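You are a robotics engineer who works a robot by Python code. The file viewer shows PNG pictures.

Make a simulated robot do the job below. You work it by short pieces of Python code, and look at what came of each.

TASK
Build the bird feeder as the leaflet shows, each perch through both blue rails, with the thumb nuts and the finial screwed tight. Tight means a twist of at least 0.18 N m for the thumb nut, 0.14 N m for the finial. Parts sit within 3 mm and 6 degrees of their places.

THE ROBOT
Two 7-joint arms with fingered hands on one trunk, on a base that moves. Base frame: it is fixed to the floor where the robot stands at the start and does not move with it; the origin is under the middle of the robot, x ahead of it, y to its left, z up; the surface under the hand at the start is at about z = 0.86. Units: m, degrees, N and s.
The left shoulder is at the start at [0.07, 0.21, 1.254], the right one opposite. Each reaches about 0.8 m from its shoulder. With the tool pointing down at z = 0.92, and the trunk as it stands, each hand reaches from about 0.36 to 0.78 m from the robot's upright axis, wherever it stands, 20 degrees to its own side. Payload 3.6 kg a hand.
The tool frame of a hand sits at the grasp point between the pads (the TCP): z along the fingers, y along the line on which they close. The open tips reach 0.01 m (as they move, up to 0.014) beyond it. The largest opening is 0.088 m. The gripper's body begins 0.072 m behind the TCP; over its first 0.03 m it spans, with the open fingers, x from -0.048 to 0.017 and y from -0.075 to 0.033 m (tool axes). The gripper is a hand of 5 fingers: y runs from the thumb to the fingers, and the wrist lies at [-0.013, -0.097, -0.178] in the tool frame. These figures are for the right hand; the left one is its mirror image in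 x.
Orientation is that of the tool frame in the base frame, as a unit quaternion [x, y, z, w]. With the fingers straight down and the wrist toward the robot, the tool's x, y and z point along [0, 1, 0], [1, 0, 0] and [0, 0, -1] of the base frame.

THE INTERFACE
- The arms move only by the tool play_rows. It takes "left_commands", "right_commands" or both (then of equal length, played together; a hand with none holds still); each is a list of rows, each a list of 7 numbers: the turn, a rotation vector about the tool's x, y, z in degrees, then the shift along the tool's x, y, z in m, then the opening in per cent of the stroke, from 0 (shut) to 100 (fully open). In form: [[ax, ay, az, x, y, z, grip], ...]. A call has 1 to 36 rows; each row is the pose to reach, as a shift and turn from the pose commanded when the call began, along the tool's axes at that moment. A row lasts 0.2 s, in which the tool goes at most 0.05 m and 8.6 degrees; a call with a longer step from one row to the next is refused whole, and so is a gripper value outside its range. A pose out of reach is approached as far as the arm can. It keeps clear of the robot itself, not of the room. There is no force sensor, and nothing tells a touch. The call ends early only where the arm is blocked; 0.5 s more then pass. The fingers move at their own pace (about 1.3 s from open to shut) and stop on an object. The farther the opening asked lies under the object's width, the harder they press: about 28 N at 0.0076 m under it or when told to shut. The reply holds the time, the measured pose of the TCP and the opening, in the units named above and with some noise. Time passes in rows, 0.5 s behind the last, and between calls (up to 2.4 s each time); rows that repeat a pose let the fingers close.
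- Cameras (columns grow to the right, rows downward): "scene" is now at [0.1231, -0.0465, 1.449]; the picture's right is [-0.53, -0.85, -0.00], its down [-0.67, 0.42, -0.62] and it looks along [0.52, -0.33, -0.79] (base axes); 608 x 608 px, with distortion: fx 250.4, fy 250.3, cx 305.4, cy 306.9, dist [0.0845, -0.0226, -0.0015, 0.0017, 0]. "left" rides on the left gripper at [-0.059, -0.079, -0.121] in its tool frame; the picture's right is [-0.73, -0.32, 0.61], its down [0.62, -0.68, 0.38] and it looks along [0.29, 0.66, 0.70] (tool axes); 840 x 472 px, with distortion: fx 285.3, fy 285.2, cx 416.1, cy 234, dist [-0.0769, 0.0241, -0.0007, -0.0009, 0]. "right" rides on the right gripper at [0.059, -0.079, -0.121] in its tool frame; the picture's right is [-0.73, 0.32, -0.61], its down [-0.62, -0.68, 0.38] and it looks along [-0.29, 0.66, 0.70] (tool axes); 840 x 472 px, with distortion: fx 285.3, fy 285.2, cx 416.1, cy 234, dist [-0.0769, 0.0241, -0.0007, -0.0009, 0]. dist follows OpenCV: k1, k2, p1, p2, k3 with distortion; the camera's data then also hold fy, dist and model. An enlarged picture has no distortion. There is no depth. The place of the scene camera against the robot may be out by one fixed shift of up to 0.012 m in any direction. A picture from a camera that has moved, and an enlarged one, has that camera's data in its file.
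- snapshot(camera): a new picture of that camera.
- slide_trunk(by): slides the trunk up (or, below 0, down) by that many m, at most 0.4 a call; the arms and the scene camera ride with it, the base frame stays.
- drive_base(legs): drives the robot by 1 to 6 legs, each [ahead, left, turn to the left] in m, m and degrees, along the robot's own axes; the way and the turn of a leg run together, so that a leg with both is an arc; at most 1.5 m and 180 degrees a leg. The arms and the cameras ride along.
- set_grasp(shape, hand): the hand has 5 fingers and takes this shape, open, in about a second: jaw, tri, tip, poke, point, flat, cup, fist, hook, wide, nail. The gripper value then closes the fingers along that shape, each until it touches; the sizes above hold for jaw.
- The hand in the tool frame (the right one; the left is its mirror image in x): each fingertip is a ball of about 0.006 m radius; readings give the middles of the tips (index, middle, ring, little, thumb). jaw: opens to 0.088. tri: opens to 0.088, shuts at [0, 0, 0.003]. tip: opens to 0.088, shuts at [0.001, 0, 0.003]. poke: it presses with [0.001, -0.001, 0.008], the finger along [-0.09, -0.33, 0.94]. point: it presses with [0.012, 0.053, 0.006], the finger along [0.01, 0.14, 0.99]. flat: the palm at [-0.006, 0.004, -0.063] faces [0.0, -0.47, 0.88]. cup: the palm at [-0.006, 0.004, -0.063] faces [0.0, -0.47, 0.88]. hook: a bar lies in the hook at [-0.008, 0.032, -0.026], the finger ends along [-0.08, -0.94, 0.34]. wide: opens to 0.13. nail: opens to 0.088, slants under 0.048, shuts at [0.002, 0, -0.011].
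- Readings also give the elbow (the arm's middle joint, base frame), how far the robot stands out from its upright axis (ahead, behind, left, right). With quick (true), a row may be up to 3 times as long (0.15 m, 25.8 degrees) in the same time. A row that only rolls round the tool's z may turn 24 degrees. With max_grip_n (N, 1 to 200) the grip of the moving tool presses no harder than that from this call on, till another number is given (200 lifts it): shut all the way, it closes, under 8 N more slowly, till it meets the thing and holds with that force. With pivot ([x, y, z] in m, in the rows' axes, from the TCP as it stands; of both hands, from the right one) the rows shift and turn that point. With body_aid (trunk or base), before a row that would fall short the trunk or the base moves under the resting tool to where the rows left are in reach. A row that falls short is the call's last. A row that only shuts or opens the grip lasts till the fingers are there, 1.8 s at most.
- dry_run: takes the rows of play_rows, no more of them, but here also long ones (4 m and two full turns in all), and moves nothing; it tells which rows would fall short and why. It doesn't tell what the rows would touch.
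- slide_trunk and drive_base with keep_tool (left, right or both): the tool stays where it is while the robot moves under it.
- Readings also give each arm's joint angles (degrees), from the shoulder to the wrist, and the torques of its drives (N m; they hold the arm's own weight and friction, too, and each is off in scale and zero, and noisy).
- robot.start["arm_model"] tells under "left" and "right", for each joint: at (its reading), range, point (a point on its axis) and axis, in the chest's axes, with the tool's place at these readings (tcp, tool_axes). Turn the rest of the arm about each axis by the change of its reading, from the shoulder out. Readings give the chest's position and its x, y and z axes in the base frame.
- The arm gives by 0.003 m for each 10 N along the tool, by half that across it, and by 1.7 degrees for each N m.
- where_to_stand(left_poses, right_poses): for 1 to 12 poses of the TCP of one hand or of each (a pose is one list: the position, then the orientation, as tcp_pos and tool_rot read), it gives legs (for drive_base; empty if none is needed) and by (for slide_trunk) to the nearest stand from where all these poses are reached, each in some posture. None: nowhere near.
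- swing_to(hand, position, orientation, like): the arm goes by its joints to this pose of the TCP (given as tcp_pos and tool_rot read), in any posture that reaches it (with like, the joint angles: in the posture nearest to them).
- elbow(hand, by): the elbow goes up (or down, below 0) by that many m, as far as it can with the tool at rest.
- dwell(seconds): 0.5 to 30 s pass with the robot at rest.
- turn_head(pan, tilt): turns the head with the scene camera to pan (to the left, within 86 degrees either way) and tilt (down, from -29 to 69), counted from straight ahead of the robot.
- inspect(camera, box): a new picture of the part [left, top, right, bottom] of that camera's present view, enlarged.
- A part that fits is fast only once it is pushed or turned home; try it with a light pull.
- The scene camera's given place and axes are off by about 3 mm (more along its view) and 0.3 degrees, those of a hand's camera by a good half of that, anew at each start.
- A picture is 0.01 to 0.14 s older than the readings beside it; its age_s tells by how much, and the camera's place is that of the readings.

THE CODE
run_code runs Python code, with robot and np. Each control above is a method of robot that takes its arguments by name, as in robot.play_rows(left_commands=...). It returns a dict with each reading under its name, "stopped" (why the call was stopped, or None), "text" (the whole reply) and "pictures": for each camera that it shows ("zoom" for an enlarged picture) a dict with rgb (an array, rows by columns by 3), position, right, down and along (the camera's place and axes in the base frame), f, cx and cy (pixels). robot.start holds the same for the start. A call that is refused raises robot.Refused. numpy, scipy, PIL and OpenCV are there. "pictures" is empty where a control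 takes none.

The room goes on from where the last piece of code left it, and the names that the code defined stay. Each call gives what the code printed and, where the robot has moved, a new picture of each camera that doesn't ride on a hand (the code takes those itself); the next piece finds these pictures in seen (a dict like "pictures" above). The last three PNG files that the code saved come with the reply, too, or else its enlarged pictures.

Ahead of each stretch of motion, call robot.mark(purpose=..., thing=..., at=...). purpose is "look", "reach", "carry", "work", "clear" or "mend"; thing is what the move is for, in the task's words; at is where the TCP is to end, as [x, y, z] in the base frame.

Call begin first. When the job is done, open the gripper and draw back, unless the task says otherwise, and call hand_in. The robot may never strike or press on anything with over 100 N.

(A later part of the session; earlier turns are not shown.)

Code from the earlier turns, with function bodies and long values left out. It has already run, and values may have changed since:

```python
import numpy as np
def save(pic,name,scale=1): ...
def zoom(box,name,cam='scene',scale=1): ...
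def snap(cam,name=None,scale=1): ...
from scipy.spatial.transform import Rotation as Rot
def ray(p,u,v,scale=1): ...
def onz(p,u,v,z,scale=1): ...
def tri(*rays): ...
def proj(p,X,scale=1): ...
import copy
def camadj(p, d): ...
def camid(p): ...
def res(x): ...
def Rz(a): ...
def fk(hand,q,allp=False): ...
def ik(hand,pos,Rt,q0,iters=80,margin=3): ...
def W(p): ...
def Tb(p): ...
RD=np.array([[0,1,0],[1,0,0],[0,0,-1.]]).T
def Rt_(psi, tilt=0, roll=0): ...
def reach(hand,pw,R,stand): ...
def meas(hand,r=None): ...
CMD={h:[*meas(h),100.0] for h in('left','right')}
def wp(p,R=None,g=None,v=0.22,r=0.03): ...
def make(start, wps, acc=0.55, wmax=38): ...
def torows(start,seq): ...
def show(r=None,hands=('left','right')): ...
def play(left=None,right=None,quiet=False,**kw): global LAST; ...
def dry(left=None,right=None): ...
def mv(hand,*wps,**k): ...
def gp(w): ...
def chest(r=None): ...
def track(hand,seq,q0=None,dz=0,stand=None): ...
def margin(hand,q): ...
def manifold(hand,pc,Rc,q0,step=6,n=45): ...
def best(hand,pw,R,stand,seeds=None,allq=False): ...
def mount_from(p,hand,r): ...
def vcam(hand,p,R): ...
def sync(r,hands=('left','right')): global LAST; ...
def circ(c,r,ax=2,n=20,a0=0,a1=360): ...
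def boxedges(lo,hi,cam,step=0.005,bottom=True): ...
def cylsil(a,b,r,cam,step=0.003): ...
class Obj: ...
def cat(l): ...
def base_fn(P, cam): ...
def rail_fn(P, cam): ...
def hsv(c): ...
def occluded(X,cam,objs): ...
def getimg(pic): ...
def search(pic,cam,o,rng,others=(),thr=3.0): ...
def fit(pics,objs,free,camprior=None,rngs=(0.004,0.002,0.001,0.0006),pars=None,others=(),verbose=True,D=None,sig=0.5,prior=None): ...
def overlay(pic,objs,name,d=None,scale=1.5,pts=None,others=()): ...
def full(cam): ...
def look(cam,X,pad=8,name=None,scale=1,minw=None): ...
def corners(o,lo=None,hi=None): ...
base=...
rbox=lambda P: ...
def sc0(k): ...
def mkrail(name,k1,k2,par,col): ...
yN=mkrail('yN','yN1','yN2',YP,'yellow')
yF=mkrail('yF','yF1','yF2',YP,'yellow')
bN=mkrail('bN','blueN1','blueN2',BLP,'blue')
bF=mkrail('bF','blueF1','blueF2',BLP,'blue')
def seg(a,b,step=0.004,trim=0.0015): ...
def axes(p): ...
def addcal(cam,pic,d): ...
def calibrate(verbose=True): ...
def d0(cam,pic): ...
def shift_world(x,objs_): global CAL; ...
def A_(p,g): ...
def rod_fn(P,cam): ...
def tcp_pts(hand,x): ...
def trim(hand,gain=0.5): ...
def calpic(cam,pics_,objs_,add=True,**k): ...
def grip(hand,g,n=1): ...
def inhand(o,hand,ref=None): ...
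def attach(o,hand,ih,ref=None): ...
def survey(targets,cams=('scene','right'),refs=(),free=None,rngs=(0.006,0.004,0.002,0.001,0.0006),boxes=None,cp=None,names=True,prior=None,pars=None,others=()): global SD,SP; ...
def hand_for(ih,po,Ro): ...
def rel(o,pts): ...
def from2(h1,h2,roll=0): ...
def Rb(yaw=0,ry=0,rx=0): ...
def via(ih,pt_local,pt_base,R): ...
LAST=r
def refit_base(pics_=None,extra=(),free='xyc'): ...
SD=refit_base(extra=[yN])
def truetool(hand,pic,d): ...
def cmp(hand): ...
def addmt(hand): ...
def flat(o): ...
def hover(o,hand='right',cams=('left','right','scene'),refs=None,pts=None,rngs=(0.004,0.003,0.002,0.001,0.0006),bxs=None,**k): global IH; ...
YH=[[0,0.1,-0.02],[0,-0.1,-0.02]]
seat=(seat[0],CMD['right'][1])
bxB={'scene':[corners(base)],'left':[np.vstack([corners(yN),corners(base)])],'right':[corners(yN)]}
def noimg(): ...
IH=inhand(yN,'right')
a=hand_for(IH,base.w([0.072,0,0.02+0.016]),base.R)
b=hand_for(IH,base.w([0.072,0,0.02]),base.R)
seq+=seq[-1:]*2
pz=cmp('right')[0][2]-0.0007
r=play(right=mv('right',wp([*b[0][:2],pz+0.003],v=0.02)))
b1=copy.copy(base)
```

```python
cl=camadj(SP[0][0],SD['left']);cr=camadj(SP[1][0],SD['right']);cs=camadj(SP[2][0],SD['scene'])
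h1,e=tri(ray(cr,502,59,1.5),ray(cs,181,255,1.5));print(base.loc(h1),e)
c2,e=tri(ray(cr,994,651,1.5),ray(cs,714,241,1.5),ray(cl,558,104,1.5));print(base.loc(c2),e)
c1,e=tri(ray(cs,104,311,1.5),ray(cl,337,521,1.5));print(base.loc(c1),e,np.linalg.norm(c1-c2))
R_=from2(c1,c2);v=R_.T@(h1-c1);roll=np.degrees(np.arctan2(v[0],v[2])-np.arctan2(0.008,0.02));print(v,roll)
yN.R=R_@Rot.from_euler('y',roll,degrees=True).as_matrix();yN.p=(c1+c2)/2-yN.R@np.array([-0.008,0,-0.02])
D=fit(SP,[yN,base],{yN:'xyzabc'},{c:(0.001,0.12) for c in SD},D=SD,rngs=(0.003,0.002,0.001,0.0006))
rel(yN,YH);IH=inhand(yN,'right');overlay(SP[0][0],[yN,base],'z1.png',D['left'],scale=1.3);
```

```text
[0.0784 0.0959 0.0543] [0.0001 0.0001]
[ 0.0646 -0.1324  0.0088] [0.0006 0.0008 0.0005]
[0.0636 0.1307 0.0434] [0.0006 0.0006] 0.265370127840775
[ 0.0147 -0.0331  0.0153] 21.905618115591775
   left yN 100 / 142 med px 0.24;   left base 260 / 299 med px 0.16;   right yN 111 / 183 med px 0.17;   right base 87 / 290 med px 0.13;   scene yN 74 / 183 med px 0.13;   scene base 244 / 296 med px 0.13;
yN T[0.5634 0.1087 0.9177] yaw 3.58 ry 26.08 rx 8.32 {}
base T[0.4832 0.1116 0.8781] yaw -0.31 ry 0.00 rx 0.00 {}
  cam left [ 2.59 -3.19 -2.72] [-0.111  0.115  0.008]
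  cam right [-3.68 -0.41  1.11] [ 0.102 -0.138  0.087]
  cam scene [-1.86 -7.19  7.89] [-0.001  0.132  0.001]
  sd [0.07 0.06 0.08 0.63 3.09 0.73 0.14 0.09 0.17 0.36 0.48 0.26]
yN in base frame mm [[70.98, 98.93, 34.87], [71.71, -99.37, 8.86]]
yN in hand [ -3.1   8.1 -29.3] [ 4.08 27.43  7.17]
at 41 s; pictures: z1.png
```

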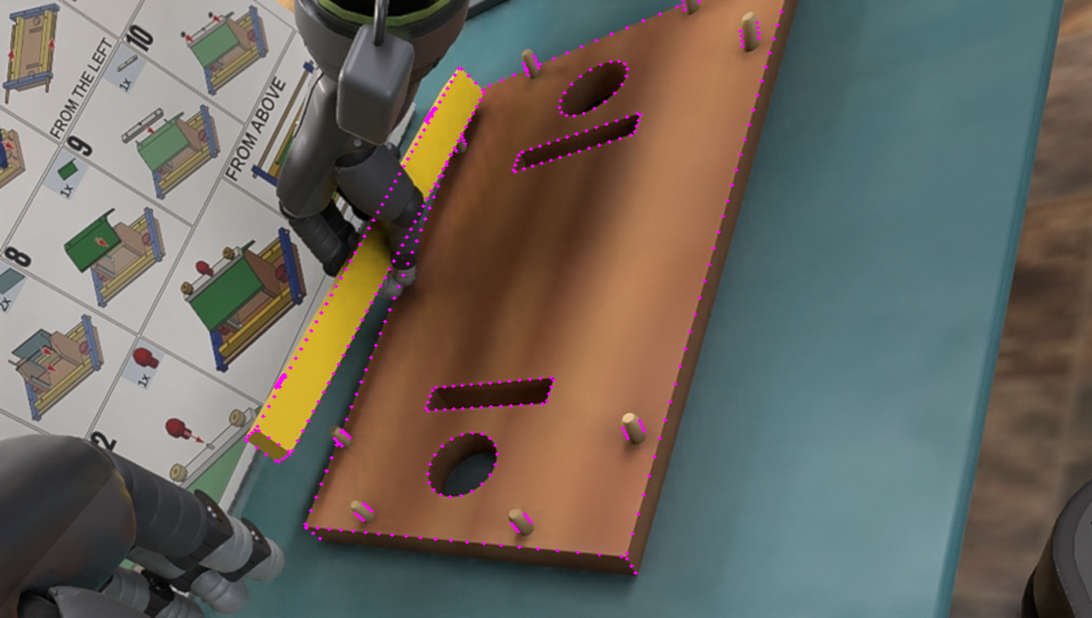

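```python
p0,R0=CMD['right'][:2]
Rn=Rot.from_rotvec(base.R[:,1]*np.radians(-10)).as_matrix()@R0
pn=base.w([0.0635,0.001,0.0105])
robot.mark(purpose='mend',thing='yellow rail',at=pn.tolist())
seq=mv('right',wp(p0+[0,0,0.002]+0.5*(pn-p0)*[1,1,0],Rot.from_rotvec(base.R[:,1]*np.radians(-6)).as_matrix()@R0,v=0.02),wp(pn,Rn,v=0.02),wmax=12)
for w_ in(0.004,0.008,0.011,0.014,0.017,0.02,0.023,0.026,0.026): seq.append((pn+[0,0,0.1*w_],Rn,gp(w_)))
r=dry(right=seq)
if 'every row' in r['text']:
    r=play(right=seq);print(r['right_fingertips'])
    yN.R=Rb(6);yN.p=base.w([0.072,-0.1,0.02])+yN.R[:,1]*0.1
    survey([yN],cams=('left','right','scene'),refs=[base],boxes=bxB,cp={c:(0.001,0.12) for c in bxB},rngs=(0.008,0.005,0.003,0.002,0.001,0.0006));rel(yN,YH)
```

```text
every row is in reach
right fingertips at the last pose, as now bent (base frame): [[0.559, -0.065, 0.89], [0.553, -0.08, 0.89], [0.534, -0.087, 0.944], [0.529, -0.096, 0.947], [0.552, -0.07, 0.89]]
t 44.5 stopped: None
  right T [0.5486 0.1134 0.8919] err mm [1.9 1.1 0.7] deg [ 0.09 -0.04 -0.12] open 0.0278 q [63.3, 18.5, -107.6, 83.6, 14.3, -75.1, 114.8] tq [14.41, -0.27, 2.31, 1.73, 0.22, 0.13, -0.16]
[[0.0081, 0.0186, 0.0031], [-0.0071, 0.0187, 0.0024], [-0.0216, -0.0056, -0.047], [-0.0294, -0.0067, -0.052], [-0.0007, -0.02, 0.0022]]
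   left yN 121 / 191 med px 0.11;   left base 220 / 299 med px 0.15;   right yN 151 / 183 med px 0.20;   right base 62 / 290 med px 0.12;   scene yN 55 / 183 med px 0.11;   scene base 218 / 296 med px 0.14;
yN T[0.5464 0.1103 0.8982] yaw 4.76 ry -0.45 rx -0.02 {}
base T[0.4832 0.1116 0.8781] yaw -0.31 ry 0.00 rx 0.00 {}
  cam scene [-1.68 -7.21  7.9 ] [ 0.022  0.142 -0.04 ]
  cam left [ 2.86 -3.16 -2.59] [-0.101  0.127 -0.033]
  cam right [-2.04 -1.15  1.68] [ 0.016 -0.193  0.032]
  sd [0.07 0.05 0.08 0.68 2.35 0.61 0.24 0.27 0.21 0.37 0.36 0.29]
yN in base frame mm [[54.55, 98.67, 0.01], [72.22, -100.55, 0.08]]
at 45 s; pictures: scene, z1.png, z2.png, z3.png
```

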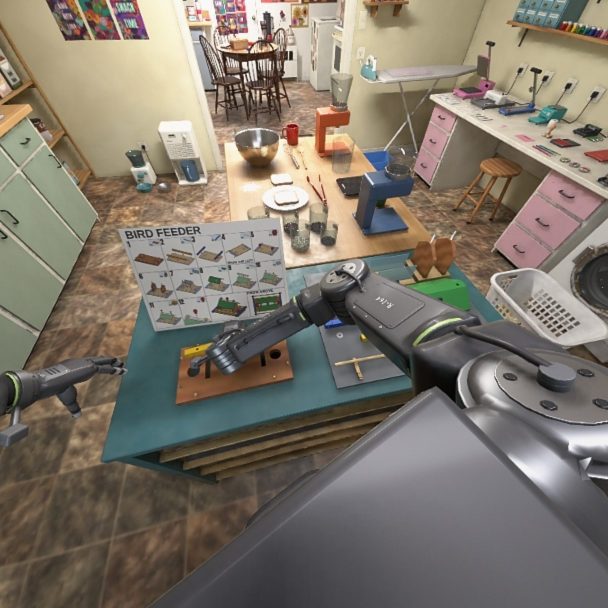

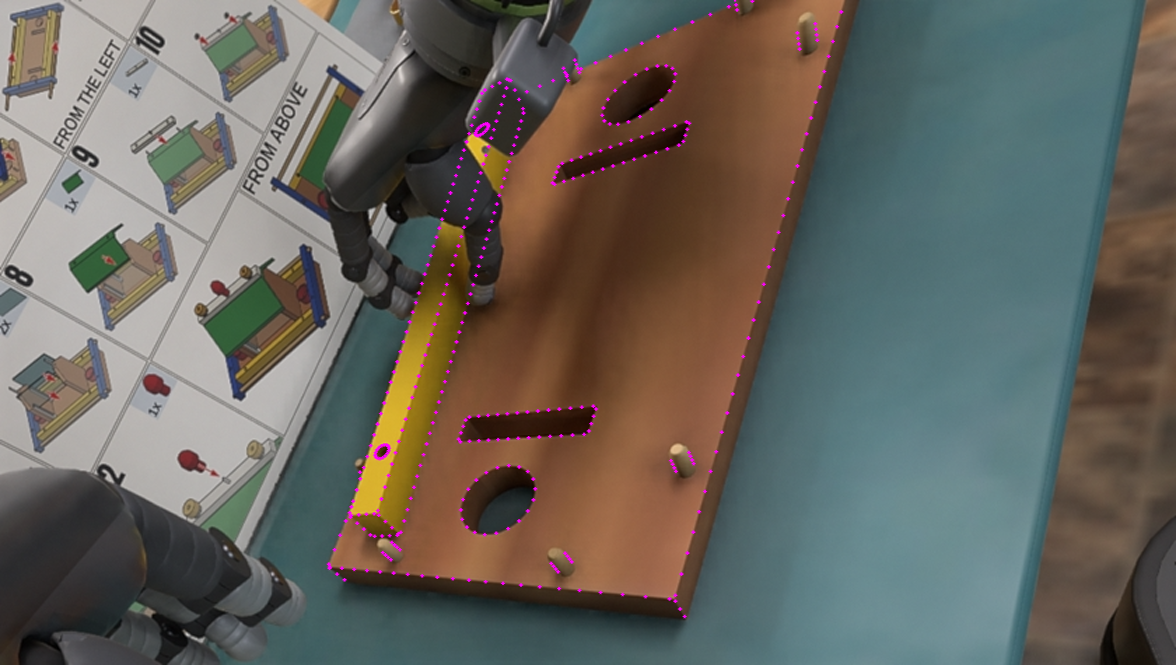

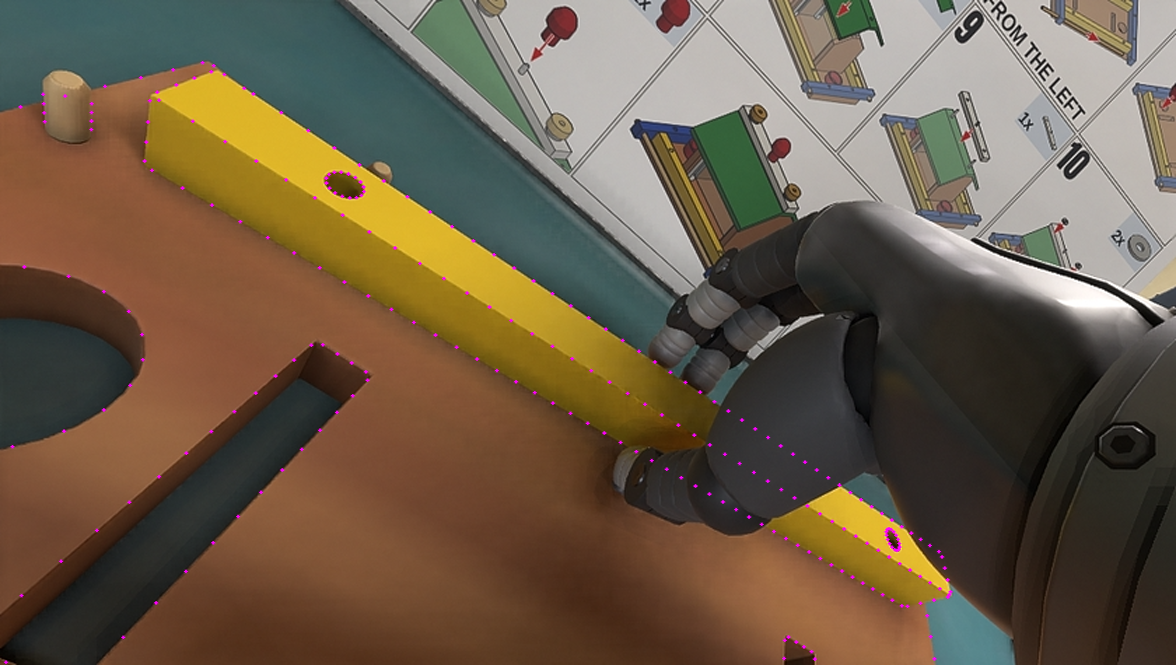

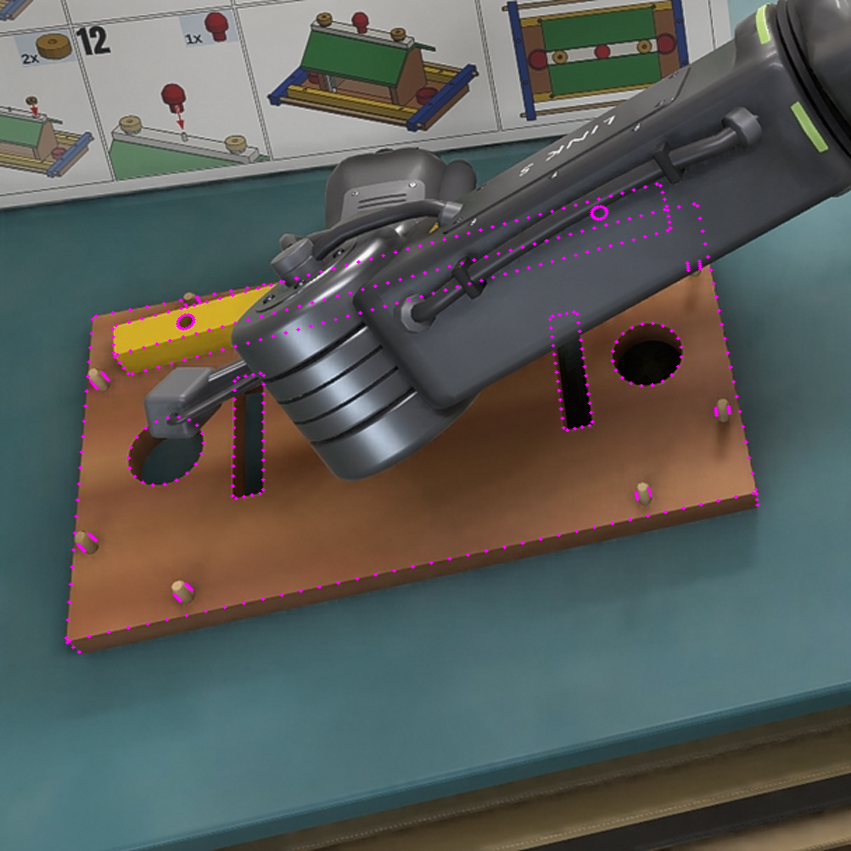

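```python
addmt('right')
CMD['right'][0]=CMD['right'][0]+W([0.0015,0.0003,0.0])
gpnt=yN.w([0,0,-0.0065]);Rg=flat(yN)@RD
robot.mark(purpose='mend',thing='yellow rail',at=gpnt.tolist())
seq=mv('right',wp(gpnt+[0,0,0.002],Rg,gp(0.027),v=0.02),wp(gpnt,v=0.02),wmax=15)+[(gpnt,Rg,0.0)]
r=play(right=seq);print(r['right_fingertips'])
IH=(np.array([0,-0.0008,-0.0065]),RD.T@Rot.from_euler('y',1.5,degrees=True).as_matrix())
pH,RH=hand_for(IH,base.w([0.072,0,0.02+0.0175]),base.R)
robot.mark(purpose='carry',thing='yellow rail',at=(pH-[0,0,0.0175]).tolist())
r=play(right=mv('right',wp(gpnt+[0,0,0.02],v=0.04,r=0.002),wp(pH,RH,v=0.03),wmax=12))
hover(yN,pts=YH,names=False);noimg()
```

```text
t 47.7 stopped: None
  right T [0.5459 0.1089 0.8908] err mm [-0.6 -1.4 -0.9] deg [-0.16 -0.03  0.1 ] open 0.0115 q [65.7, 21.2, -105.3, 82.9, 27.4, -66.6, 101.4] tq [19.18, -0.47, 3.64, 1.17, -0.31, -0.05, 0.02]
[[0.0069, 0.0106, 0.0023], [-0.0081, 0.0108, 0.0031], [-0.021, -0.0058, -0.0479], [-0.0303, -0.0066, -0.0528], [0.0, -0.0111, 0.0021]]
t 49.5 stopped: None
  right T [0.5565 0.1105 0.9092] err mm [ 0.4 -0.7  0.1] deg [-0.17  0.07  0.42] open 0.0087 q [67.2, 20.4, -104.5, 82.7, 28.5, -70.4, 103.9] tq [18.94, -0.78, 3.73, 0.78, -0.4, -0.15, 0.05]
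   left yN 176 / 191 med px 0.10;   left base 274 / 299 med px 0.21;   right yN 159 / 183 med px 0.09;   right base 74 / 290 med px 0.18;   scene yN 85 / 183 med px 0.07;   scene base 249 / 296 med px 0.12;
yN T[0.5557 0.1113 0.9163] yaw 1.59 ry -0.45 rx 1.06 {}
base T[0.4832 0.1116 0.8781] yaw -0.31 ry 0.00 rx 0.00 {}
  cam left [ 2.48 -3.2  -2.73] [-0.096  0.072 -0.005]
  cam right [-4.02 -0.97  1.96] [ 0.026 -0.154  0.134]
  cam scene [-1.87 -6.97  7.81] [-0.005  0.129 -0.032]
  sd [0.05 0.05 0.06 0.53 2.18 0.45 0.14 0.08 0.17 0.35 0.48 0.24]
right vision - cmd [ 1.39 -0.2  -0.09] [-0.13  0.11  0.46]
right vision - read [ 1.    0.48 -0.16] [0.04 0.03 0.04]
yN in hand [ 0.1 -0.3 -7.2] [1.9  1.04 1.11]
yN in base frame mm [[69.31, 100.43, 20.04], [75.96, -99.43, 16.34]]
at 50 s; pictures: scene, z1.png
```

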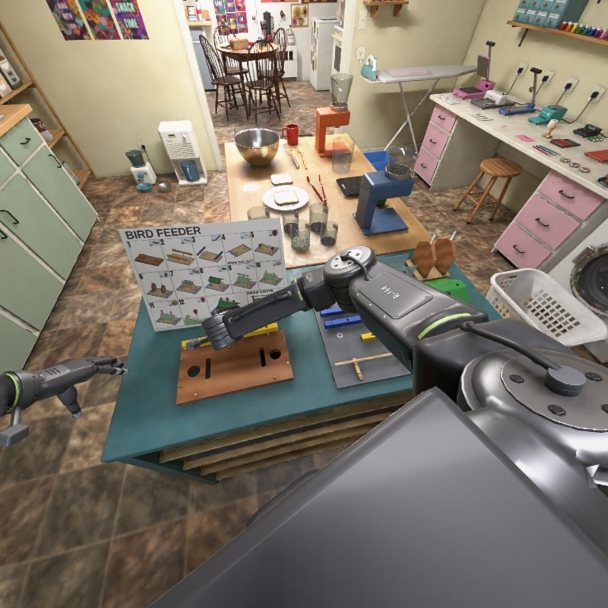

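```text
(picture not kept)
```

```python
def align(o,pt,Rt,z,pts,tol=0.8,n=3,hand='right',**k):
    # pt: the seat of o's origin in the base's frame; z: height over that seat
    goal=lambda:(base.loc(base.w(pt)+np.array(pts)@Rt.T))*1000
    for i in range(n):
        a=hand_for(IH,base.w(np.array(pt)+[0,0,z]),Rt)
        play(**{hand:mv(hand,wp(*a,v=0.02),wmax=8)},quiet=True)
        x=hover(o,hand,pts=pts,names=False,**k);e=np.linalg.norm((x-goal())[:,:2],axis=1);print('ERR',e.round(2))
        if e.max()<tol: return True
    return False
ok=align(yN,[0.072,0,0.02],base.R,0.016,YH)
if ok:
    a=hand_for(IH,base.w([0.072,0,0.02+0.015]),base.R);b=hand_for(IH,base.w([0.072,0,0.02+0.009]),base.R)
    r=play(right=mv('right',wp(*a,v=0.01,r=0),wp(*b,v=0.012)))
    hover(yN,pts=YH,names=False,rngs=(0.006,0.004,0.002,0.001,0.0006))
noimg()
```

```text
left yN 174 / 191 med px 0.08;   left base 234 / 299 med px 0.17;   right yN 159 / 183 med px 0.07;   right base 62 / 290 med px 0.17;   scene yN 90 / 183 med px 0.07;   scene base 244 / 296 med px 0.13;
yN T[0.5543 0.1116 0.9139] yaw -0.57 ry -0.08 rx -0.07 {}
base T[0.4832 0.1116 0.8781] yaw -0.31 ry 0.00 rx 0.00 {}
  cam left [ 2.41 -3.28 -2.76] [-0.084  0.038 -0.002]
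  cam right [-2.7  -1.2   1.98] [ 0.108 -0.199  0.079]
  cam scene [-1.89 -6.93  7.84] [-0.005  0.124 -0.026]
  sd [0.05 0.05 0.06 0.53 2.15 0.47 0.14 0.09 0.17 0.36 0.51 0.25]
right vision - cmd [ 0.38  0.23 -0.24] [-0.2   0.03  0.22]
right vision - read [ 1.57 -0.95  0.21] [ 0.08  0.09 -0.12]
yN in hand [ 0.5 -1.2 -7. ] [1.63 0.97 1.03]
yN in base frame mm [[71.59, 100.35, 15.72], [70.66, -99.65, 15.96]]
ERR [0.54 1.39]
   left yN 173 / 191 med px 0.09;   left base 271 / 299 med px 0.16;   right yN 157 / 183 med px 0.08;   right base 65 / 290 med px 0.18;   scene yN 88 / 183 med px 0.08;   scene base 247 / 296 med px 0.13;
yN T[0.555  0.1113 0.9142] yaw -0.51 ry -0.13 rx -0.06 {}
base T[0.4832 0.1116 0.8781] yaw -0.31 ry 0.00 rx 0.00 {}
  cam left [ 2.72 -3.17 -2.72] [-0.103  0.095 -0.015]
  cam right [-2.5  -1.88  1.99] [ 0.021 -0.203  0.06 ]
  cam scene [-1.85 -6.98  7.82] [-0.008  0.124 -0.026]
  sd [0.05 0.05 0.06 0.53 2.17 0.46 0.13 0.08 0.17 0.35 0.47 0.25]
right vision - cmd [ 0.27  0.31 -0.19] [-0.27 -0.16 -0.  ]
right vision - read [ 1.15 -0.49  0.62] [ 0.08 -0.02 -0.08]
yN in hand [ 0.5 -1.4 -7.1] [1.42 0.84 0.97]
yN in base frame mm [[72.26, 100.04, 15.99], [71.55, -99.96, 16.21]]
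ERR [0.27 0.46]
t 53.0 stopped: None
  right T [0.5551 0.1107 0.9029] err mm [-1.5  0.2  2.9] deg [-0.05  0.03  0.19] open 0.0086 q [66.4, 19.1, -103.9, 80.4, 29.4, -71.4, 103.8] tq [13.86, -0.91, 2.41, 0.3, 0.08, 0.21, -0.03]
   left yN 175 / 191 med px 0.09;   left base 244 / 299 med px 0.19;   right yN 156 / 183 med px 0.10;   right base 63 / 290 med px 0.18;   scene yN 84 / 183 med px 0.05;   scene base 247 / 296 med px 0.14;
yN T[0.5546 0.1116 0.9121] yaw 1.55 ry -0.09 rx -0.01 {}
base T[0.4832 0.1116 0.8781] yaw -0.31 ry 0.00 rx 0.00 {}
  cam left [ 2.34 -2.54 -2.31] [-0.043  0.044 -0.083]
  cam right [-3.36 -1.32  1.3 ] [ 0.094 -0.158  0.086]
  cam scene [-1.87 -6.99  7.88] [ 0.007  0.125 -0.029]
  sd [0.05 0.05 0.06 0.53 2.1  0.44 0.14 0.09 0.17 0.35 0.5  0.25]
right vision - cmd [-0.11  0.38  3.98] [0.03 0.02 0.18]
right vision - read [1.39 0.22 1.08] [ 0.09 -0.   -0.01]
yN in hand [  0.8  -1.9 -12.2] [3.28 0.72 0.99]
yN in base frame mm [[68.2, 100.29, 13.99], [74.7, -99.61, 14.01]]
at 53 s; pictures: scene, z1.png
```

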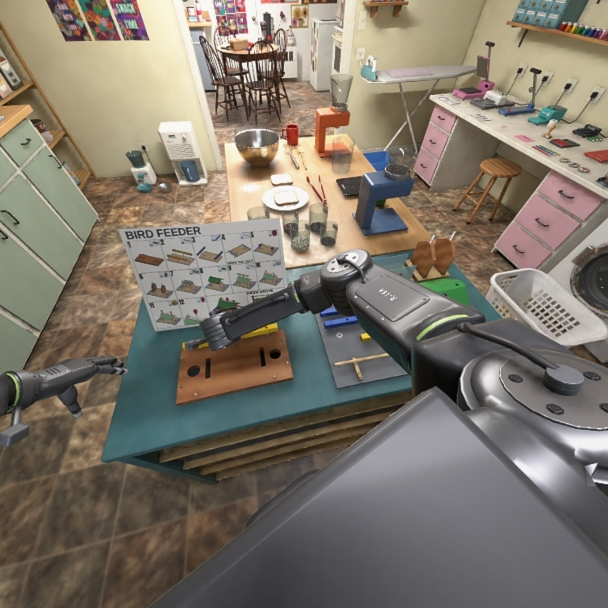

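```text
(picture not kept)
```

```python
print(LAST['right_fingertips'])
p0,R0=CMD['right'][:2]
seq=[(p0+[0,0,0.003],R0,0.0),(p0+[0,0,0.0035],R0,gp(0.0115)),(p0+[0,0,0.0035],R0,gp(0.0115)),(p0+[0,0,0.0035],R0,gp(0.0115)),(p0+[0,0,0.0058],R0,gp(0.0115))]
r=play(right=seq);print(r['right_fingertips'])
IH=(IH[0]+[0,0,0.004],IH[1])
hover(yN,pts=YH,names=False);noimg()
```

```text
[[0.0072, 0.0106, 0.0024], [-0.0059, 0.011, 0.0036], [-0.0209, -0.0034, -0.0553], [-0.0314, -0.0047, -0.0593], [0.0, -0.0111, 0.0021]]
t 54.6 stopped: None
  right T [0.5565 0.1104 0.9049] err mm [-0.1 -0.1 -0.9] deg [-0.21  0.    0.12] open 0.0124 q [66.5, 19.4, -103.7, 81.1, 29.4, -71.8, 103.8] tq [20.29, 0.34, 4.01, 1.22, -0.33, -0.15, 0.08]
[[0.0071, 0.012, 0.0031], [-0.0065, 0.0121, 0.0031], [-0.0211, -0.0067, -0.0502], [-0.0295, -0.0058, -0.0547], [0.0, -0.0122, 0.0022]]
   left yN 176 / 191 med px 0.10;   left base 254 / 299 med px 0.20;   right yN 159 / 183 med px 0.09;   right base 60 / 290 med px 0.16;   scene yN 83 / 175 med px 0.07;   scene base 245 / 296 med px 0.12;
yN T[0.5556 0.1108 0.9136] yaw -1.28 ry 1.21 rx -1.07 {}
base T[0.4832 0.1116 0.8781] yaw -0.31 ry 0.00 rx 0.00 {}
  cam left [ 2.37 -1.52 -3.33] [-0.04   0.035 -0.06 ]
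  cam right [-2.43 -2.14  0.76] [ 0.088 -0.167  0.047]
  cam scene [-1.84 -6.94  7.76] [-0.004  0.13  -0.03 ]
  sd [0.05 0.05 0.07 0.55 2.14 0.48 0.14 0.09 0.17 0.36 0.5  0.25]
right vision - cmd [ 0.49  0.1  -0.77] [-0.01  0.04  0.12]
right vision - read [0.63 0.21 0.14] [ 0.2   0.04 -0.  ]
yN in hand [ 0.2 -1.  -7.8] [ 0.48  2.06 -0.12]
yN in base frame mm [[73.61, 99.23, 13.6], [70.31, -100.71, 17.35]]
at 55 s; pictures: scene, z1.png
```

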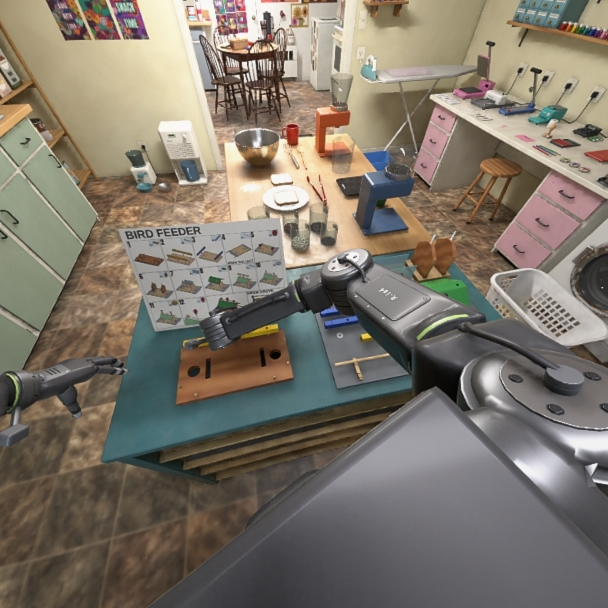

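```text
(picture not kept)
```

```python
ok=align(yN,[0.072,0,0.02],base.R,0.015,YH)
if ok:
    a=hand_for(IH,base.w([0.072,0,0.02+0.0145]),base.R);b=hand_for(IH,base.w([0.072,0,0.02+0.0105]),base.R)
    r=play(right=mv('right',wp(*a,v=0.01,r=0),wp(*b,v=0.012)))
    hover(yN,pts=YH,names=False,rngs=(0.005,0.003,0.002,0.001,0.0006))
noimg()
```

```text
left yN 176 / 191 med px 0.14;   left base 246 / 299 med px 0.20;   right yN 156 / 183 med px 0.11;   right base 67 / 290 med px 0.20;   scene yN 62 / 183 med px 0.04;   scene base 248 / 296 med px 0.11;
yN T[0.5547 0.1108 0.9128] yaw 2.58 ry -0.16 rx 0.17 {}
base T[0.4832 0.1116 0.8781] yaw -0.31 ry 0.00 rx 0.00 {}
  cam left [ 2.45 -1.54 -3.34] [-0.04   0.056 -0.064]
  cam right [-3.03 -2.43  3.07] [ 0.147 -0.193  0.067]
  cam scene [-1.8  -6.99  7.8 ] [-0.001  0.131 -0.034]
  sd [0.05 0.05 0.06 0.56 2.17 0.46 0.14 0.09 0.17 0.36 0.5  0.25]
right vision - cmd [ 0.7  -0.02 -0.47] [0.06 0.21 0.03]
right vision - read [0.57 0.19 0.38] [ 0.11  0.03 -0.04]
yN in hand [-0.3 -1.4 -7.5] [3.36 1.91 0.16]
yN in base frame mm [[66.55, 99.52, 15.02], [76.63, -100.22, 14.41]]
ERR [5.47 4.63]
   left yN 175 / 191 med px 0.10;   left base 248 / 299 med px 0.20;   right yN 153 / 183 med px 0.08;   right base 57 / 290 med px 0.15;   scene yN 77 / 183 med px 0.08;   scene base 246 / 296 med px 0.12;
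yN T[0.5553 0.1104 0.9131] yaw -0.32 ry 0.31 rx -1.14 {}
base T[0.4832 0.1116 0.8781] yaw -0.31 ry 0.00 rx 0.00 {}
  cam left [ 2.42 -1.49 -3.19] [-0.019  0.057 -0.067]
  cam right [-2.95 -2.38  0.94] [ 0.072 -0.171  0.133]
  cam scene [-1.85 -7.    7.83] [ 0.001  0.131 -0.04 ]
  sd [0.05 0.05 0.07 0.54 2.12 0.47 0.14 0.09 0.17 0.36 0.5  0.25]
right vision - cmd [ 0.43 -0.82 -0.36] [0.14 0.11 0.36]
right vision - read [0.62 0.08 0.28] [ 0.07  0.01 -0.05]
yN in hand [-1.  -1.3 -7.5] [ 3.35  2.22 -0.98]
yN in base frame mm [[72.0, 98.82, 12.97], [71.98, -101.14, 16.93]]
ERR [1.18 1.14]
   left yN 176 / 191 med px 0.09;   left base 233 / 299 med px 0.18;   right yN 155 / 183 med px 0.09;   right base 59 / 290 med px 0.20;   scene yN 81 / 183 med px 0.08;   scene base 243 / 296 med px 0.15;
yN T[0.5549 0.1123 0.9126] yaw -1.02 ry -0.42 rx -0.18 {}
base T[0.4832 0.1116 0.8781] yaw -0.31 ry 0.00 rx 0.00 {}
  cam left [ 2.42 -1.57 -3.09] [-0.002  0.07  -0.066]
  cam right [-3.25 -1.04  2.11] [ 0.024 -0.177  0.024]
  cam scene [-1.86 -7.    7.91] [-0.001  0.129 -0.032]
  sd [0.05 0.05 0.07 0.54 2.11 0.47 0.14 0.09 0.17 0.36 0.51 0.26]
right vision - cmd [ 0.32 -0.22 -0.97] [-0.04  0.17  0.38]
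right vision - read [-0.23  0.5   0.85] [-0.01  0.11 -0.2 ]
yN in hand [ 0.  -1.6 -6.9] [ 2.65  1.79 -1.18]
yN in base frame mm [[73.16, 100.99, 14.15], [70.67, -99.0, 14.77]]
ERR [1.53 1.67]
at 59 s; pictures: scene, z1.png
```

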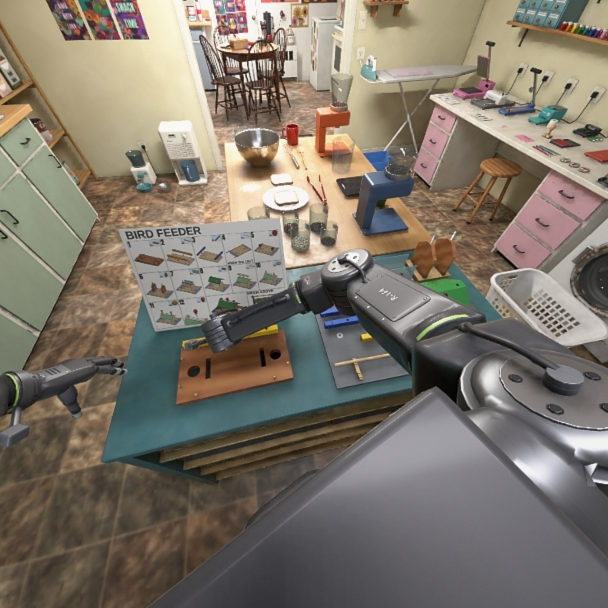

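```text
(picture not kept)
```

```python
a=hand_for(IH,base.w([0.072,0.0002,0.02+0.0142]),Rb(-0.2));b=hand_for(IH,base.w([0.072,0.0002,0.02+0.010]),Rb(-0.2))
r=play(right=mv('right',wp(*a,v=0.005,r=0),wp(*b,v=0.008),wmax=3))
hover(yN,pts=YH,names=False,rngs=(0.005,0.003,0.002,0.001,0.0006));noimg()
```

```text
t 60.4 stopped: None
  right T [0.5572 0.1118 0.9004] err mm [ 0.3  0.4 -0.9] deg [-0.21 -0.35  0.07] open 0.0126 q [65.9, 19.4, -104.5, 81.0, 27.4, -71.2, 107.8] tq [19.19, -0.78, 3.66, 0.88, -0.31, -0.08, 0.02]
   left yN 172 / 191 med px 0.10;   left base 229 / 299 med px 0.18;   right yN 154 / 183 med px 0.10;   right base 54 / 290 med px 0.19;   scene yN 68 / 183 med px 0.08;   scene base 241 / 296 med px 0.13;
yN T[0.5546 0.1113 0.9084] yaw -0.31 ry -0.74 rx -0.53 {}
base T[0.4832 0.1116 0.8781] yaw -0.31 ry 0.00 rx 0.00 {}
  cam left [ 2.46 -1.53 -3.05] [-0.006  0.069 -0.06 ]
  cam right [-3.26 -2.25  2.47] [ 0.111 -0.194  0.097]
  cam scene [-1.87 -6.97  7.91] [ 0.005  0.132 -0.035]
  sd [0.05 0.05 0.07 0.56 2.12 0.48 0.14 0.09 0.17 0.37 0.51 0.26]
right vision - cmd [ 0.23 -0.15 -0.9 ] [-0.22 -0.24 -0.1 ]
right vision - read [-0.05 -0.53 -0.05] [-0.01  0.12 -0.17]
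yN in hand [-0.1 -2.1 -7.2] [ 2.86  1.06 -1.71]
yN in base frame mm [[71.71, 99.91, 9.37], [71.7, -100.08, 11.23]]
at 60 s; pictures: scene, z1.png
```

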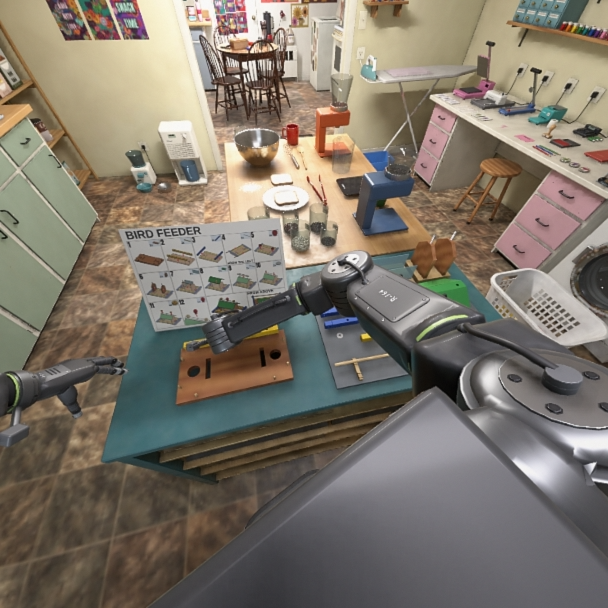

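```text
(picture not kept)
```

```python
p0,R0=CMD['right'][:2]
seatp=p0-[0,0,0.0103]
robot.mark(purpose='work',thing='yellow rail',at=(seatp-[0,0,0.009]).tolist())
seq=mv('right',wp(p0-[0,0,0.005],g=0,v=0.012,r=0),wp(seatp-[0,0,0.009],v=0.02));seq+=seq[-1:]*2
r=play(right=seq);print(r['right_fingertips'])
yN.p=base.w([0.072,0,0.02]);yN.R=base.R.copy()
survey([yN],cams=('left','right','scene'),refs=[base],boxes=bxB,cp={c:(0.001,0.12) for c in bxB},names=False,rngs=(0.003,0.002,0.001,0.0006));rel(yN,YH)
pz=cmp('right')[0][2]+0.0005;print(pz,seatp[2])
r=play(right=mv('right',wp([*seatp[:2],pz+0.003],v=0.02)))
b1=copy.copy(base);yN.p=yN.p+[0,0,0.001]
survey([yN,b1],cams=('left','right','scene'),boxes=bxB,cp={'scene':(0.0003,0.03),'left':(0.001,0.12),'right':(0.001,0.12)},names=False,rngs=(0.004,0.003,0.002,0.001,0.0006))
print(b1.loc(yN.w(YH))*1000);noimg()
```

```text
t 62.2 stopped: None
  right T [0.556  0.1135 0.8889] err mm [-0.9  2.1  6.9] deg [-0.14 -0.26  0.23] open 0.0086 q [64.4, 18.3, -104.4, 78.0, 26.3, -69.2, 107.5] tq [7.95, 2.57, 0.07, 0.16, 0.77, -0.01, -0.22]
[[0.0042, 0.0109, 0.0025], [-0.0076, 0.0117, 0.0033], [-0.0209, -0.0039, -0.055], [-0.0316, -0.0048, -0.0592], [-0.0019, -0.0104, 0.0016]]
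   left yN 173 / 191 med px 0.10;   left base 225 / 299 med px 0.18;   right yN 150 / 183 med px 0.18;   right base 51 / 290 med px 0.23;   scene yN 60 / 183 med px 0.12;   scene base 241 / 296 med px 0.16;
yN T[0.5556 0.1119 0.8981] yaw 0.09 ry -0.51 rx -0.03 {}
base T[0.4832 0.1116 0.8781] yaw -0.31 ry 0.00 rx 0.00 {}
  cam scene [-1.98 -6.91  7.71] [ 0.063  0.148 -0.184]
  cam left [ 2.32 -2.99 -1.89] [-0.019  0.053 -0.219]
  cam right [-1.91 -2.35  2.3 ] [ 0.08  -0.234 -0.164]
  sd [0.05 0.05 0.07 0.57 2.25 0.49 0.23 0.27 0.2  0.35 0.36 0.27]
yN in base frame mm [[71.9, 100.69, -0.06], [73.3, -99.31, 0.05]]
right vision - cmd [0.32 1.12 6.52] [-0.1  -0.32  0.11]
right vision - read [ 1.26 -0.96 -0.43] [ 0.05 -0.06 -0.13]
0.888973200486273 0.890952640799859
t 63.4 stopped: None
  right T [0.5562 0.1126 0.8901] err mm [-0.7  1.2 -1.9] deg [-0.26 -0.04  0.23] open 0.0085 q [64.6, 18.8, -104.2, 79.2, 26.4, -70.1, 107.4] tq [20.41, 0.43, 3.83, 1.16, -0.37, -0.16, 0.14]
   left yN 175 / 191 med px 0.09;   left base 226 / 299 med px 0.15;   right yN 152 / 183 med px 0.13;   right base 48 / 290 med px 0.11;   scene yN 66 / 183 med px 0.11;   scene base 242 / 296 med px 0.15;
yN T[0.5555 0.1114 0.8998] yaw -0.44 ry -1.15 rx -0.41 {}
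base T[0.4832 0.1121 0.8783] yaw -0.15 ry 0.04 rx -0.12 {}
  cam scene [-1.77 -7.01  7.71] [ 0.008  0.128 -0.012]
  cam left [ 2.19 -3.11 -2.3 ] [-0.078  0.13  -0.079]
  cam right [-2.26 -1.49  1.22] [-0.003 -0.193  0.075]
  sd [0.15 0.15 0.17 0.68 2.14 0.55 0.15 0.14 0.16 0.52 0.96 0.34]
[[  73.2393   99.3017    1.0272]
 [  72.2097 -100.6932    2.0185]]
at 63 s; pictures: scene, z1.png
```

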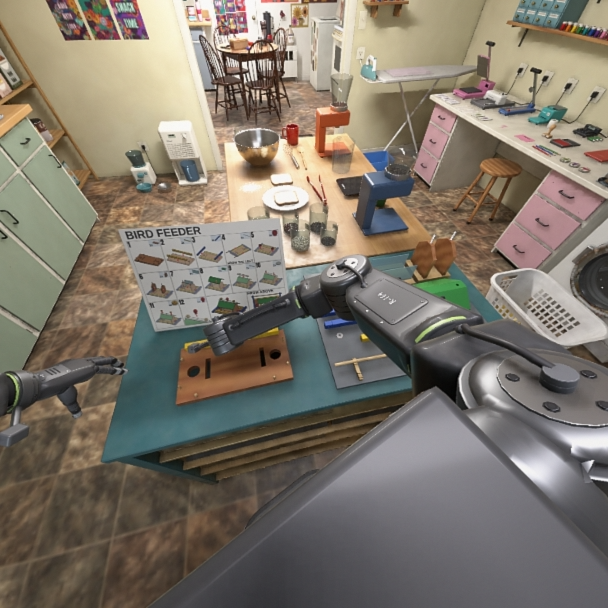

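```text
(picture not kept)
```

```python
base.p[:2]=b1.p[:2];base.R=flat(b1)
p0,R0=CMD['right'][:2]
robot.mark(purpose='clear',thing='yellow rail',at=(p0+[0,0,0.05]).tolist())
pd=p0-[0,0,0.003]
seq=[(p0-[0,0,0.0015],R0,0),(pd,R0,0),(pd,R0,gp(0.02)),(pd+[0,0,0.001],R0,gp(0.028))]
gp2=yF.w([0,0,-0.0065]);Rg=flat(yF)@RD
seq2=make(seq[-1],[wp(pd+[0,0,0.07],g=gp(0.032),v=0.15,r=0.04),wp(gp2+[0,0,0.085],Rg,r=0.05),wp(gp2+[0,0,0.035],v=0.12)])
r=dry(right=seq+seq2)
if 'every row' in r['text']:
    play(right=seq,quiet=True)
    robot.mark(purpose='reach',thing='yellow rail',at=gp2.tolist())
    r=play(right=seq2)
    yN.p=base.w([0.072,0,0.02]);yN.R=base.R.copy()
    survey([yN,base],cams=('scene','left'),free={yN:'xyzabc',base:'xyc'},boxes={'scene':[corners(base)],'left':[corners(base)]},cp={'scene':(0.0003,0.03),'left':(0.001,0.12)},names=False,rngs=(0.002,0.001,0.0006));rel(yN,YH)
    survey([yF],cams=('right','scene'),refs=[bN,bF],free={yF:'xyc'},boxes={'scene':[np.vstack([corners(yF),corners(bF)])],'right':[np.vstack([corners(yF),corners(bF)])]});addmt('right');cmp('right')
```

```text
every row is in reach
right fingertips at the last pose, as now bent (base frame): [[0.333, -0.528, 0.913], [0.33, -0.538, 0.913], [0.311, -0.546, 0.971], [0.308, -0.556, 0.975], [0.311, -0.526, 0.914]]
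t 70.3 stopped: None
  right T [ 0.4767 -0.3949  0.9176] err mm [ 2.1 -0.  -0.3] deg [-0.03  0.16  0.18] open 0.0318 q [73.3, 98.9, -124.8, 105.3, 6.6, -20.0, 94.1] tq [3.62, 4.57, 3.11, 0.16, -0.07, -0.06, 0.01]
   scene yN 183 / 183 med px 0.11;   scene base 245 / 296 med px 0.14;   left yN 189 / 191 med px 0.06;   left base 227 / 299 med px 0.18;
yN T[0.5566 0.1112 0.898 ] yaw -0.08 ry -0.60 rx -0.00 {}
base T[0.4835 0.1119 0.8781] yaw -0.09 ry 0.00 rx 0.00 {}
  cam scene [-1.66 -7.04  7.65] [ 0.001  0.118 -0.011]
  cam left [ 2.3  -2.88 -1.37] [-0.062  0.039 -0.142]
  sd [0.17 0.16 0.1  0.76 3.17 0.64 0.15 0.15 0.33 0.1  0.1  0.08]
yN in base frame mm [[73.23, 99.42, -0.1], [73.27, -100.58, -0.09]]
   right yF 123 / 138 med px 0.07;   right bN 118 / 158 med px 0.11;   right bF 98 / 158 med px 0.10;   scene yF 89 / 142 med px 0.09;   scene bN 154 / 162 med px 0.10;   scene bF 153 / 162 med px 0.10;
yF T[ 0.4744 -0.3948  0.8894] yaw -0.87 ry 0.00 rx 0.00 {}
bN T[ 0.5442 -0.2811  0.8894] yaw -1.01 ry 0.00 rx 0.00 {}
bF T[ 0.5906 -0.28    0.8895] yaw -1.00 ry 0.00 rx 0.00 {}
  cam right [-3.46 -2.19  1.62] [ 0.032 -0.128  0.055]
  cam scene [-1.95 -6.81  8.04] [-0.003  0.116 -0.036]
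  sd [0.06 0.07 0.46 0.09 0.11 0.09 0.4  0.41 0.37 0.2  0.2  0.21]
right vision - cmd [ 2.78  0.66 -0.17] [0.06 0.01 0.06]
right vision - read [0.66 0.7  0.09] [ 0.09 -0.15 -0.13]
at 70 s; pictures: scene, z1.png, z2.png
```

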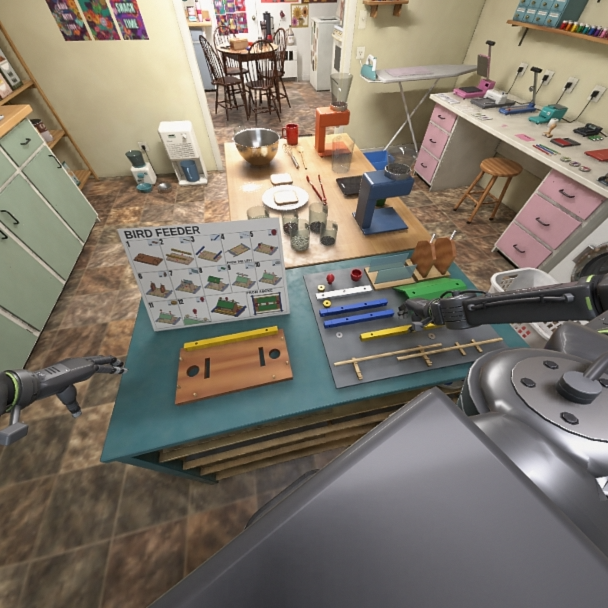

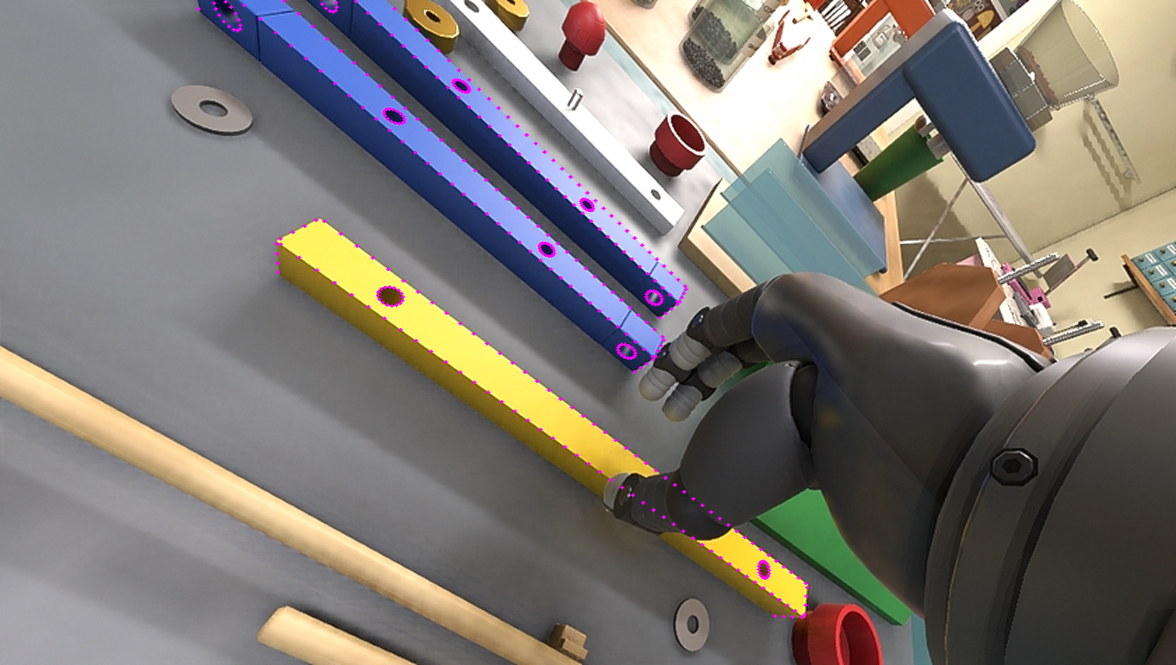

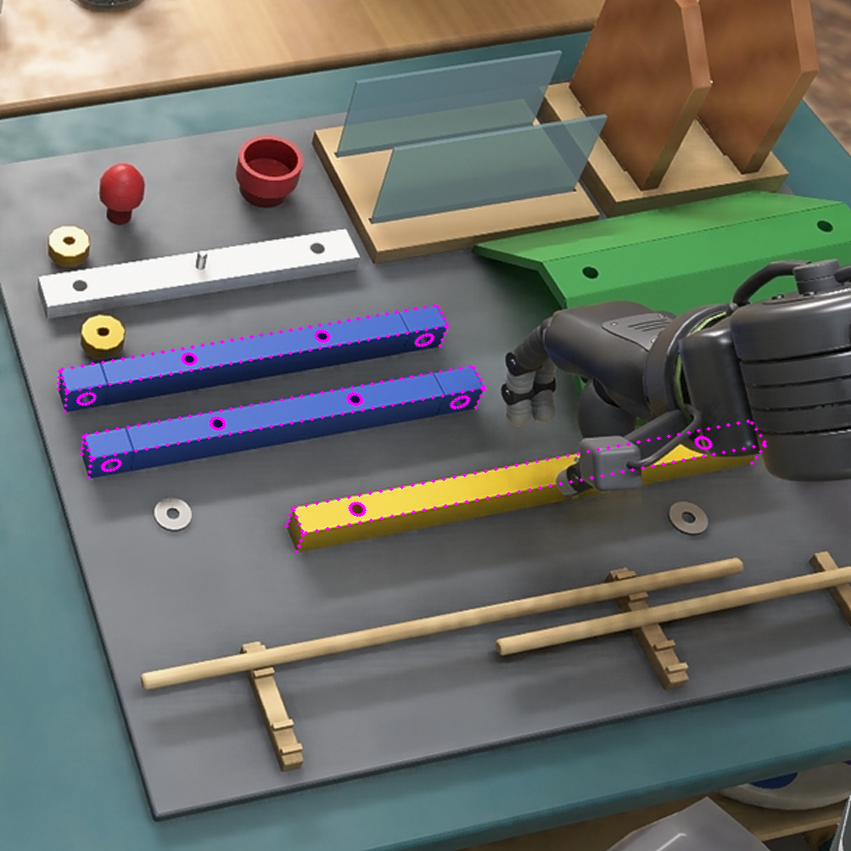

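```python
def offs(hand):
    pic=[p for p,g in SP if g==hand][0];p,R=truetool(hand,pic,SD[hand]);return p-CMD[hand][0]
def check(o,refs,cams=('right','scene'),free='xyc',extra=None):
    p0=o.p.copy();b=np.vstack([corners(o)]+([extra] if extra is not None else []))
    survey([o],cams=cams,refs=refs,free={o:free},boxes={c:[b] for c in cams},names=False,rngs=(0.003,0.002,0.001,0.0006))
    ms=[search(p,camadj(p,SD[c]),o,0.0005) for p,c in SP];fr=max((0 if m is None else len(m['idx'])/m['N']) for m in ms)
    print('moved mm',(np.linalg.norm(o.p-p0)*1000).round(1),'matched',round(fr,2));return np.linalg.norm(o.p-p0)<0.002 and fr>0.4
off=offs('right')
gp2=yF.w([0,0,-0.0065])-off;Rg=flat(yF)@RD
r=play(right=mv('right',wp(gp2,Rg,gp(0.028),v=0.05)))
if check(yF,[bN,bF],extra=corners(bF)):
    cmp('right')
    r=play(right=grip('right',gp(0.0105),2));print(r['right_fingertips'])
    IH=(np.array([0,-0.001,-0.0068])+Rg.T@offs('right'),RD.T@Rot.from_euler('ZY',[2,1.5],degrees=True).as_matrix())
    pH,RH=hand_for(IH,base.w([-0.072,0,0.02+0.021]),base.R)
    seq=mv('right',wp(gp2+[0,0,0.065],v=0.12,r=0.035),wp([*pH[:2],gp2[2]+0.07],RH,r=0.03),wp(pH,v=0.08),acc=0.4)
    r=dry(right=seq)
    if 'every row' in r['text']:
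        robot.mark(purpose='carry',thing='yellow rail',at=(pH-[0,0,0.021]).tolist())
        r=play(right=seq);yF.par['bot']=1
        hover(yF,pts=YH,others=[yN],rngs=(0.006,0.004,0.003,0.002,0.001,0.0006))
```

```text
t 71.7 stopped: None
  right T [ 0.473  -0.3941  0.8817] err mm [ 1.4  1.3 -1.3] deg [0.07 0.09 0.26] open 0.0285 q [78.3, 93.0, -137.1, 100.1, -13.6, -20.1, 117.4] tq [3.62, 2.92, 2.56, 0.37, -0.11, -0.18, 0.02]
   right yF 123 / 138 med px 0.09;   right bN 97 / 158 med px 0.10;   right bF 77 / 158 med px 0.09;   scene yF 79 / 142 med px 0.06;   scene bN 153 / 162 med px 0.09;   scene bF 155 / 162 med px 0.09;
yF T[ 0.4744 -0.3949  0.8894] yaw -0.85 ry 0.00 rx 0.00 {}
bN T[ 0.5442 -0.2811  0.8894] yaw -1.01 ry 0.00 rx 0.00 {}
bF T[ 0.5906 -0.28    0.8895] yaw -1.00 ry 0.00 rx 0.00 {}
  cam right [-2.65 -2.08  2.26] [ 0.083 -0.191 -0.038]
  cam scene [-1.93 -6.86  8.04] [-0.005  0.118 -0.025]
  sd [0.06 0.07 0.52 0.09 0.11 0.08 0.4  0.39 0.42 0.2  0.2  0.21]
moved mm 0.1 matched 0.89
right vision - cmd [ 1.65 -0.12 -0.69] [ 0.15 -0.06  0.17]
right vision - read [ 0.28 -1.44  0.64] [ 0.08 -0.15 -0.09]
t 73.4 stopped: None
  right T [ 0.4729 -0.3942  0.8815] err mm [ 1.3  1.3 -1.5] deg [0.13 0.19 0.26] open 0.0123 q [78.3, 92.9, -137.1, 100.1, -13.5, -20.1, 117.4] tq [4.27, 3.6, 2.51, -0.01, -0.1, -0.12, 0.01]
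[[0.0069, 0.0109, 0.0038], [-0.0082, 0.0119, 0.0018], [-0.021, -0.0059, -0.0508], [-0.0297, -0.0059, -0.0553], [0.0, -0.012, 0.0014]]
every row is in reach
right fingertips at the last pose, as now bent (base frame): [[0.438, -0.025, 0.908], [0.433, -0.039, 0.91], [0.41, -0.044, 0.963], [0.407, -0.053, 0.968], [0.414, -0.023, 0.909]]
t 78.4 stopped: None
  right T [0.4113 0.1131 0.9106] err mm [ 0.2  0.9 -2.4] deg [0.   0.35 0.4 ] open 0.0132 q [84.1, 5.4, -133.5, 105.6, 39.8, -79.1, 143.9] tq [16.94, 0.27, 2.91, 0.41, -0.24, -0.24, 0.04]
   left yF 117 / 191 med px 0.11;   left base 176 / 299 med px 0.20;   right yF 156 / 183 med px 0.11;   right base 125 / 296 med px 0.15;   scene yF 122 / 183 med px 0.09;   scene base 191 / 296 med px 0.16;
yF T[0.4095 0.1131 0.9185] yaw 0.78 ry 0.57 rx -0.56 {}
base T[0.4835 0.1119 0.8781] yaw -0.09 ry 0.00 rx 0.00 {}
  cam left [ 2.9  -3.23 -2.75] [0.027 0.154 0.009]
  cam right [-2.76 -2.14  1.65] [ 0.052 -0.134  0.078]
  cam scene [-1.52 -7.08  7.66] [ 0.002  0.125 -0.003]
  sd [0.05 0.04 0.09 0.65 1.78 0.38 0.14 0.09 0.19 0.4  0.5  0.29]
right vision - cmd [ 0.75 -0.31 -1.55] [0.08 0.27 0.43]
right vision - read [ 0.56 -1.22  0.83] [ 0.08 -0.09  0.04]
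yF in hand [ 0.9 -1.5 -5.6] [ 2.87  2.07 -0.53]
yF in base frame mm [[-75.77, 100.87, 19.42], [-72.71, -99.1, 21.36]]
at 78 s; pictures: scene, z1.png, z2.png, z3.png
```

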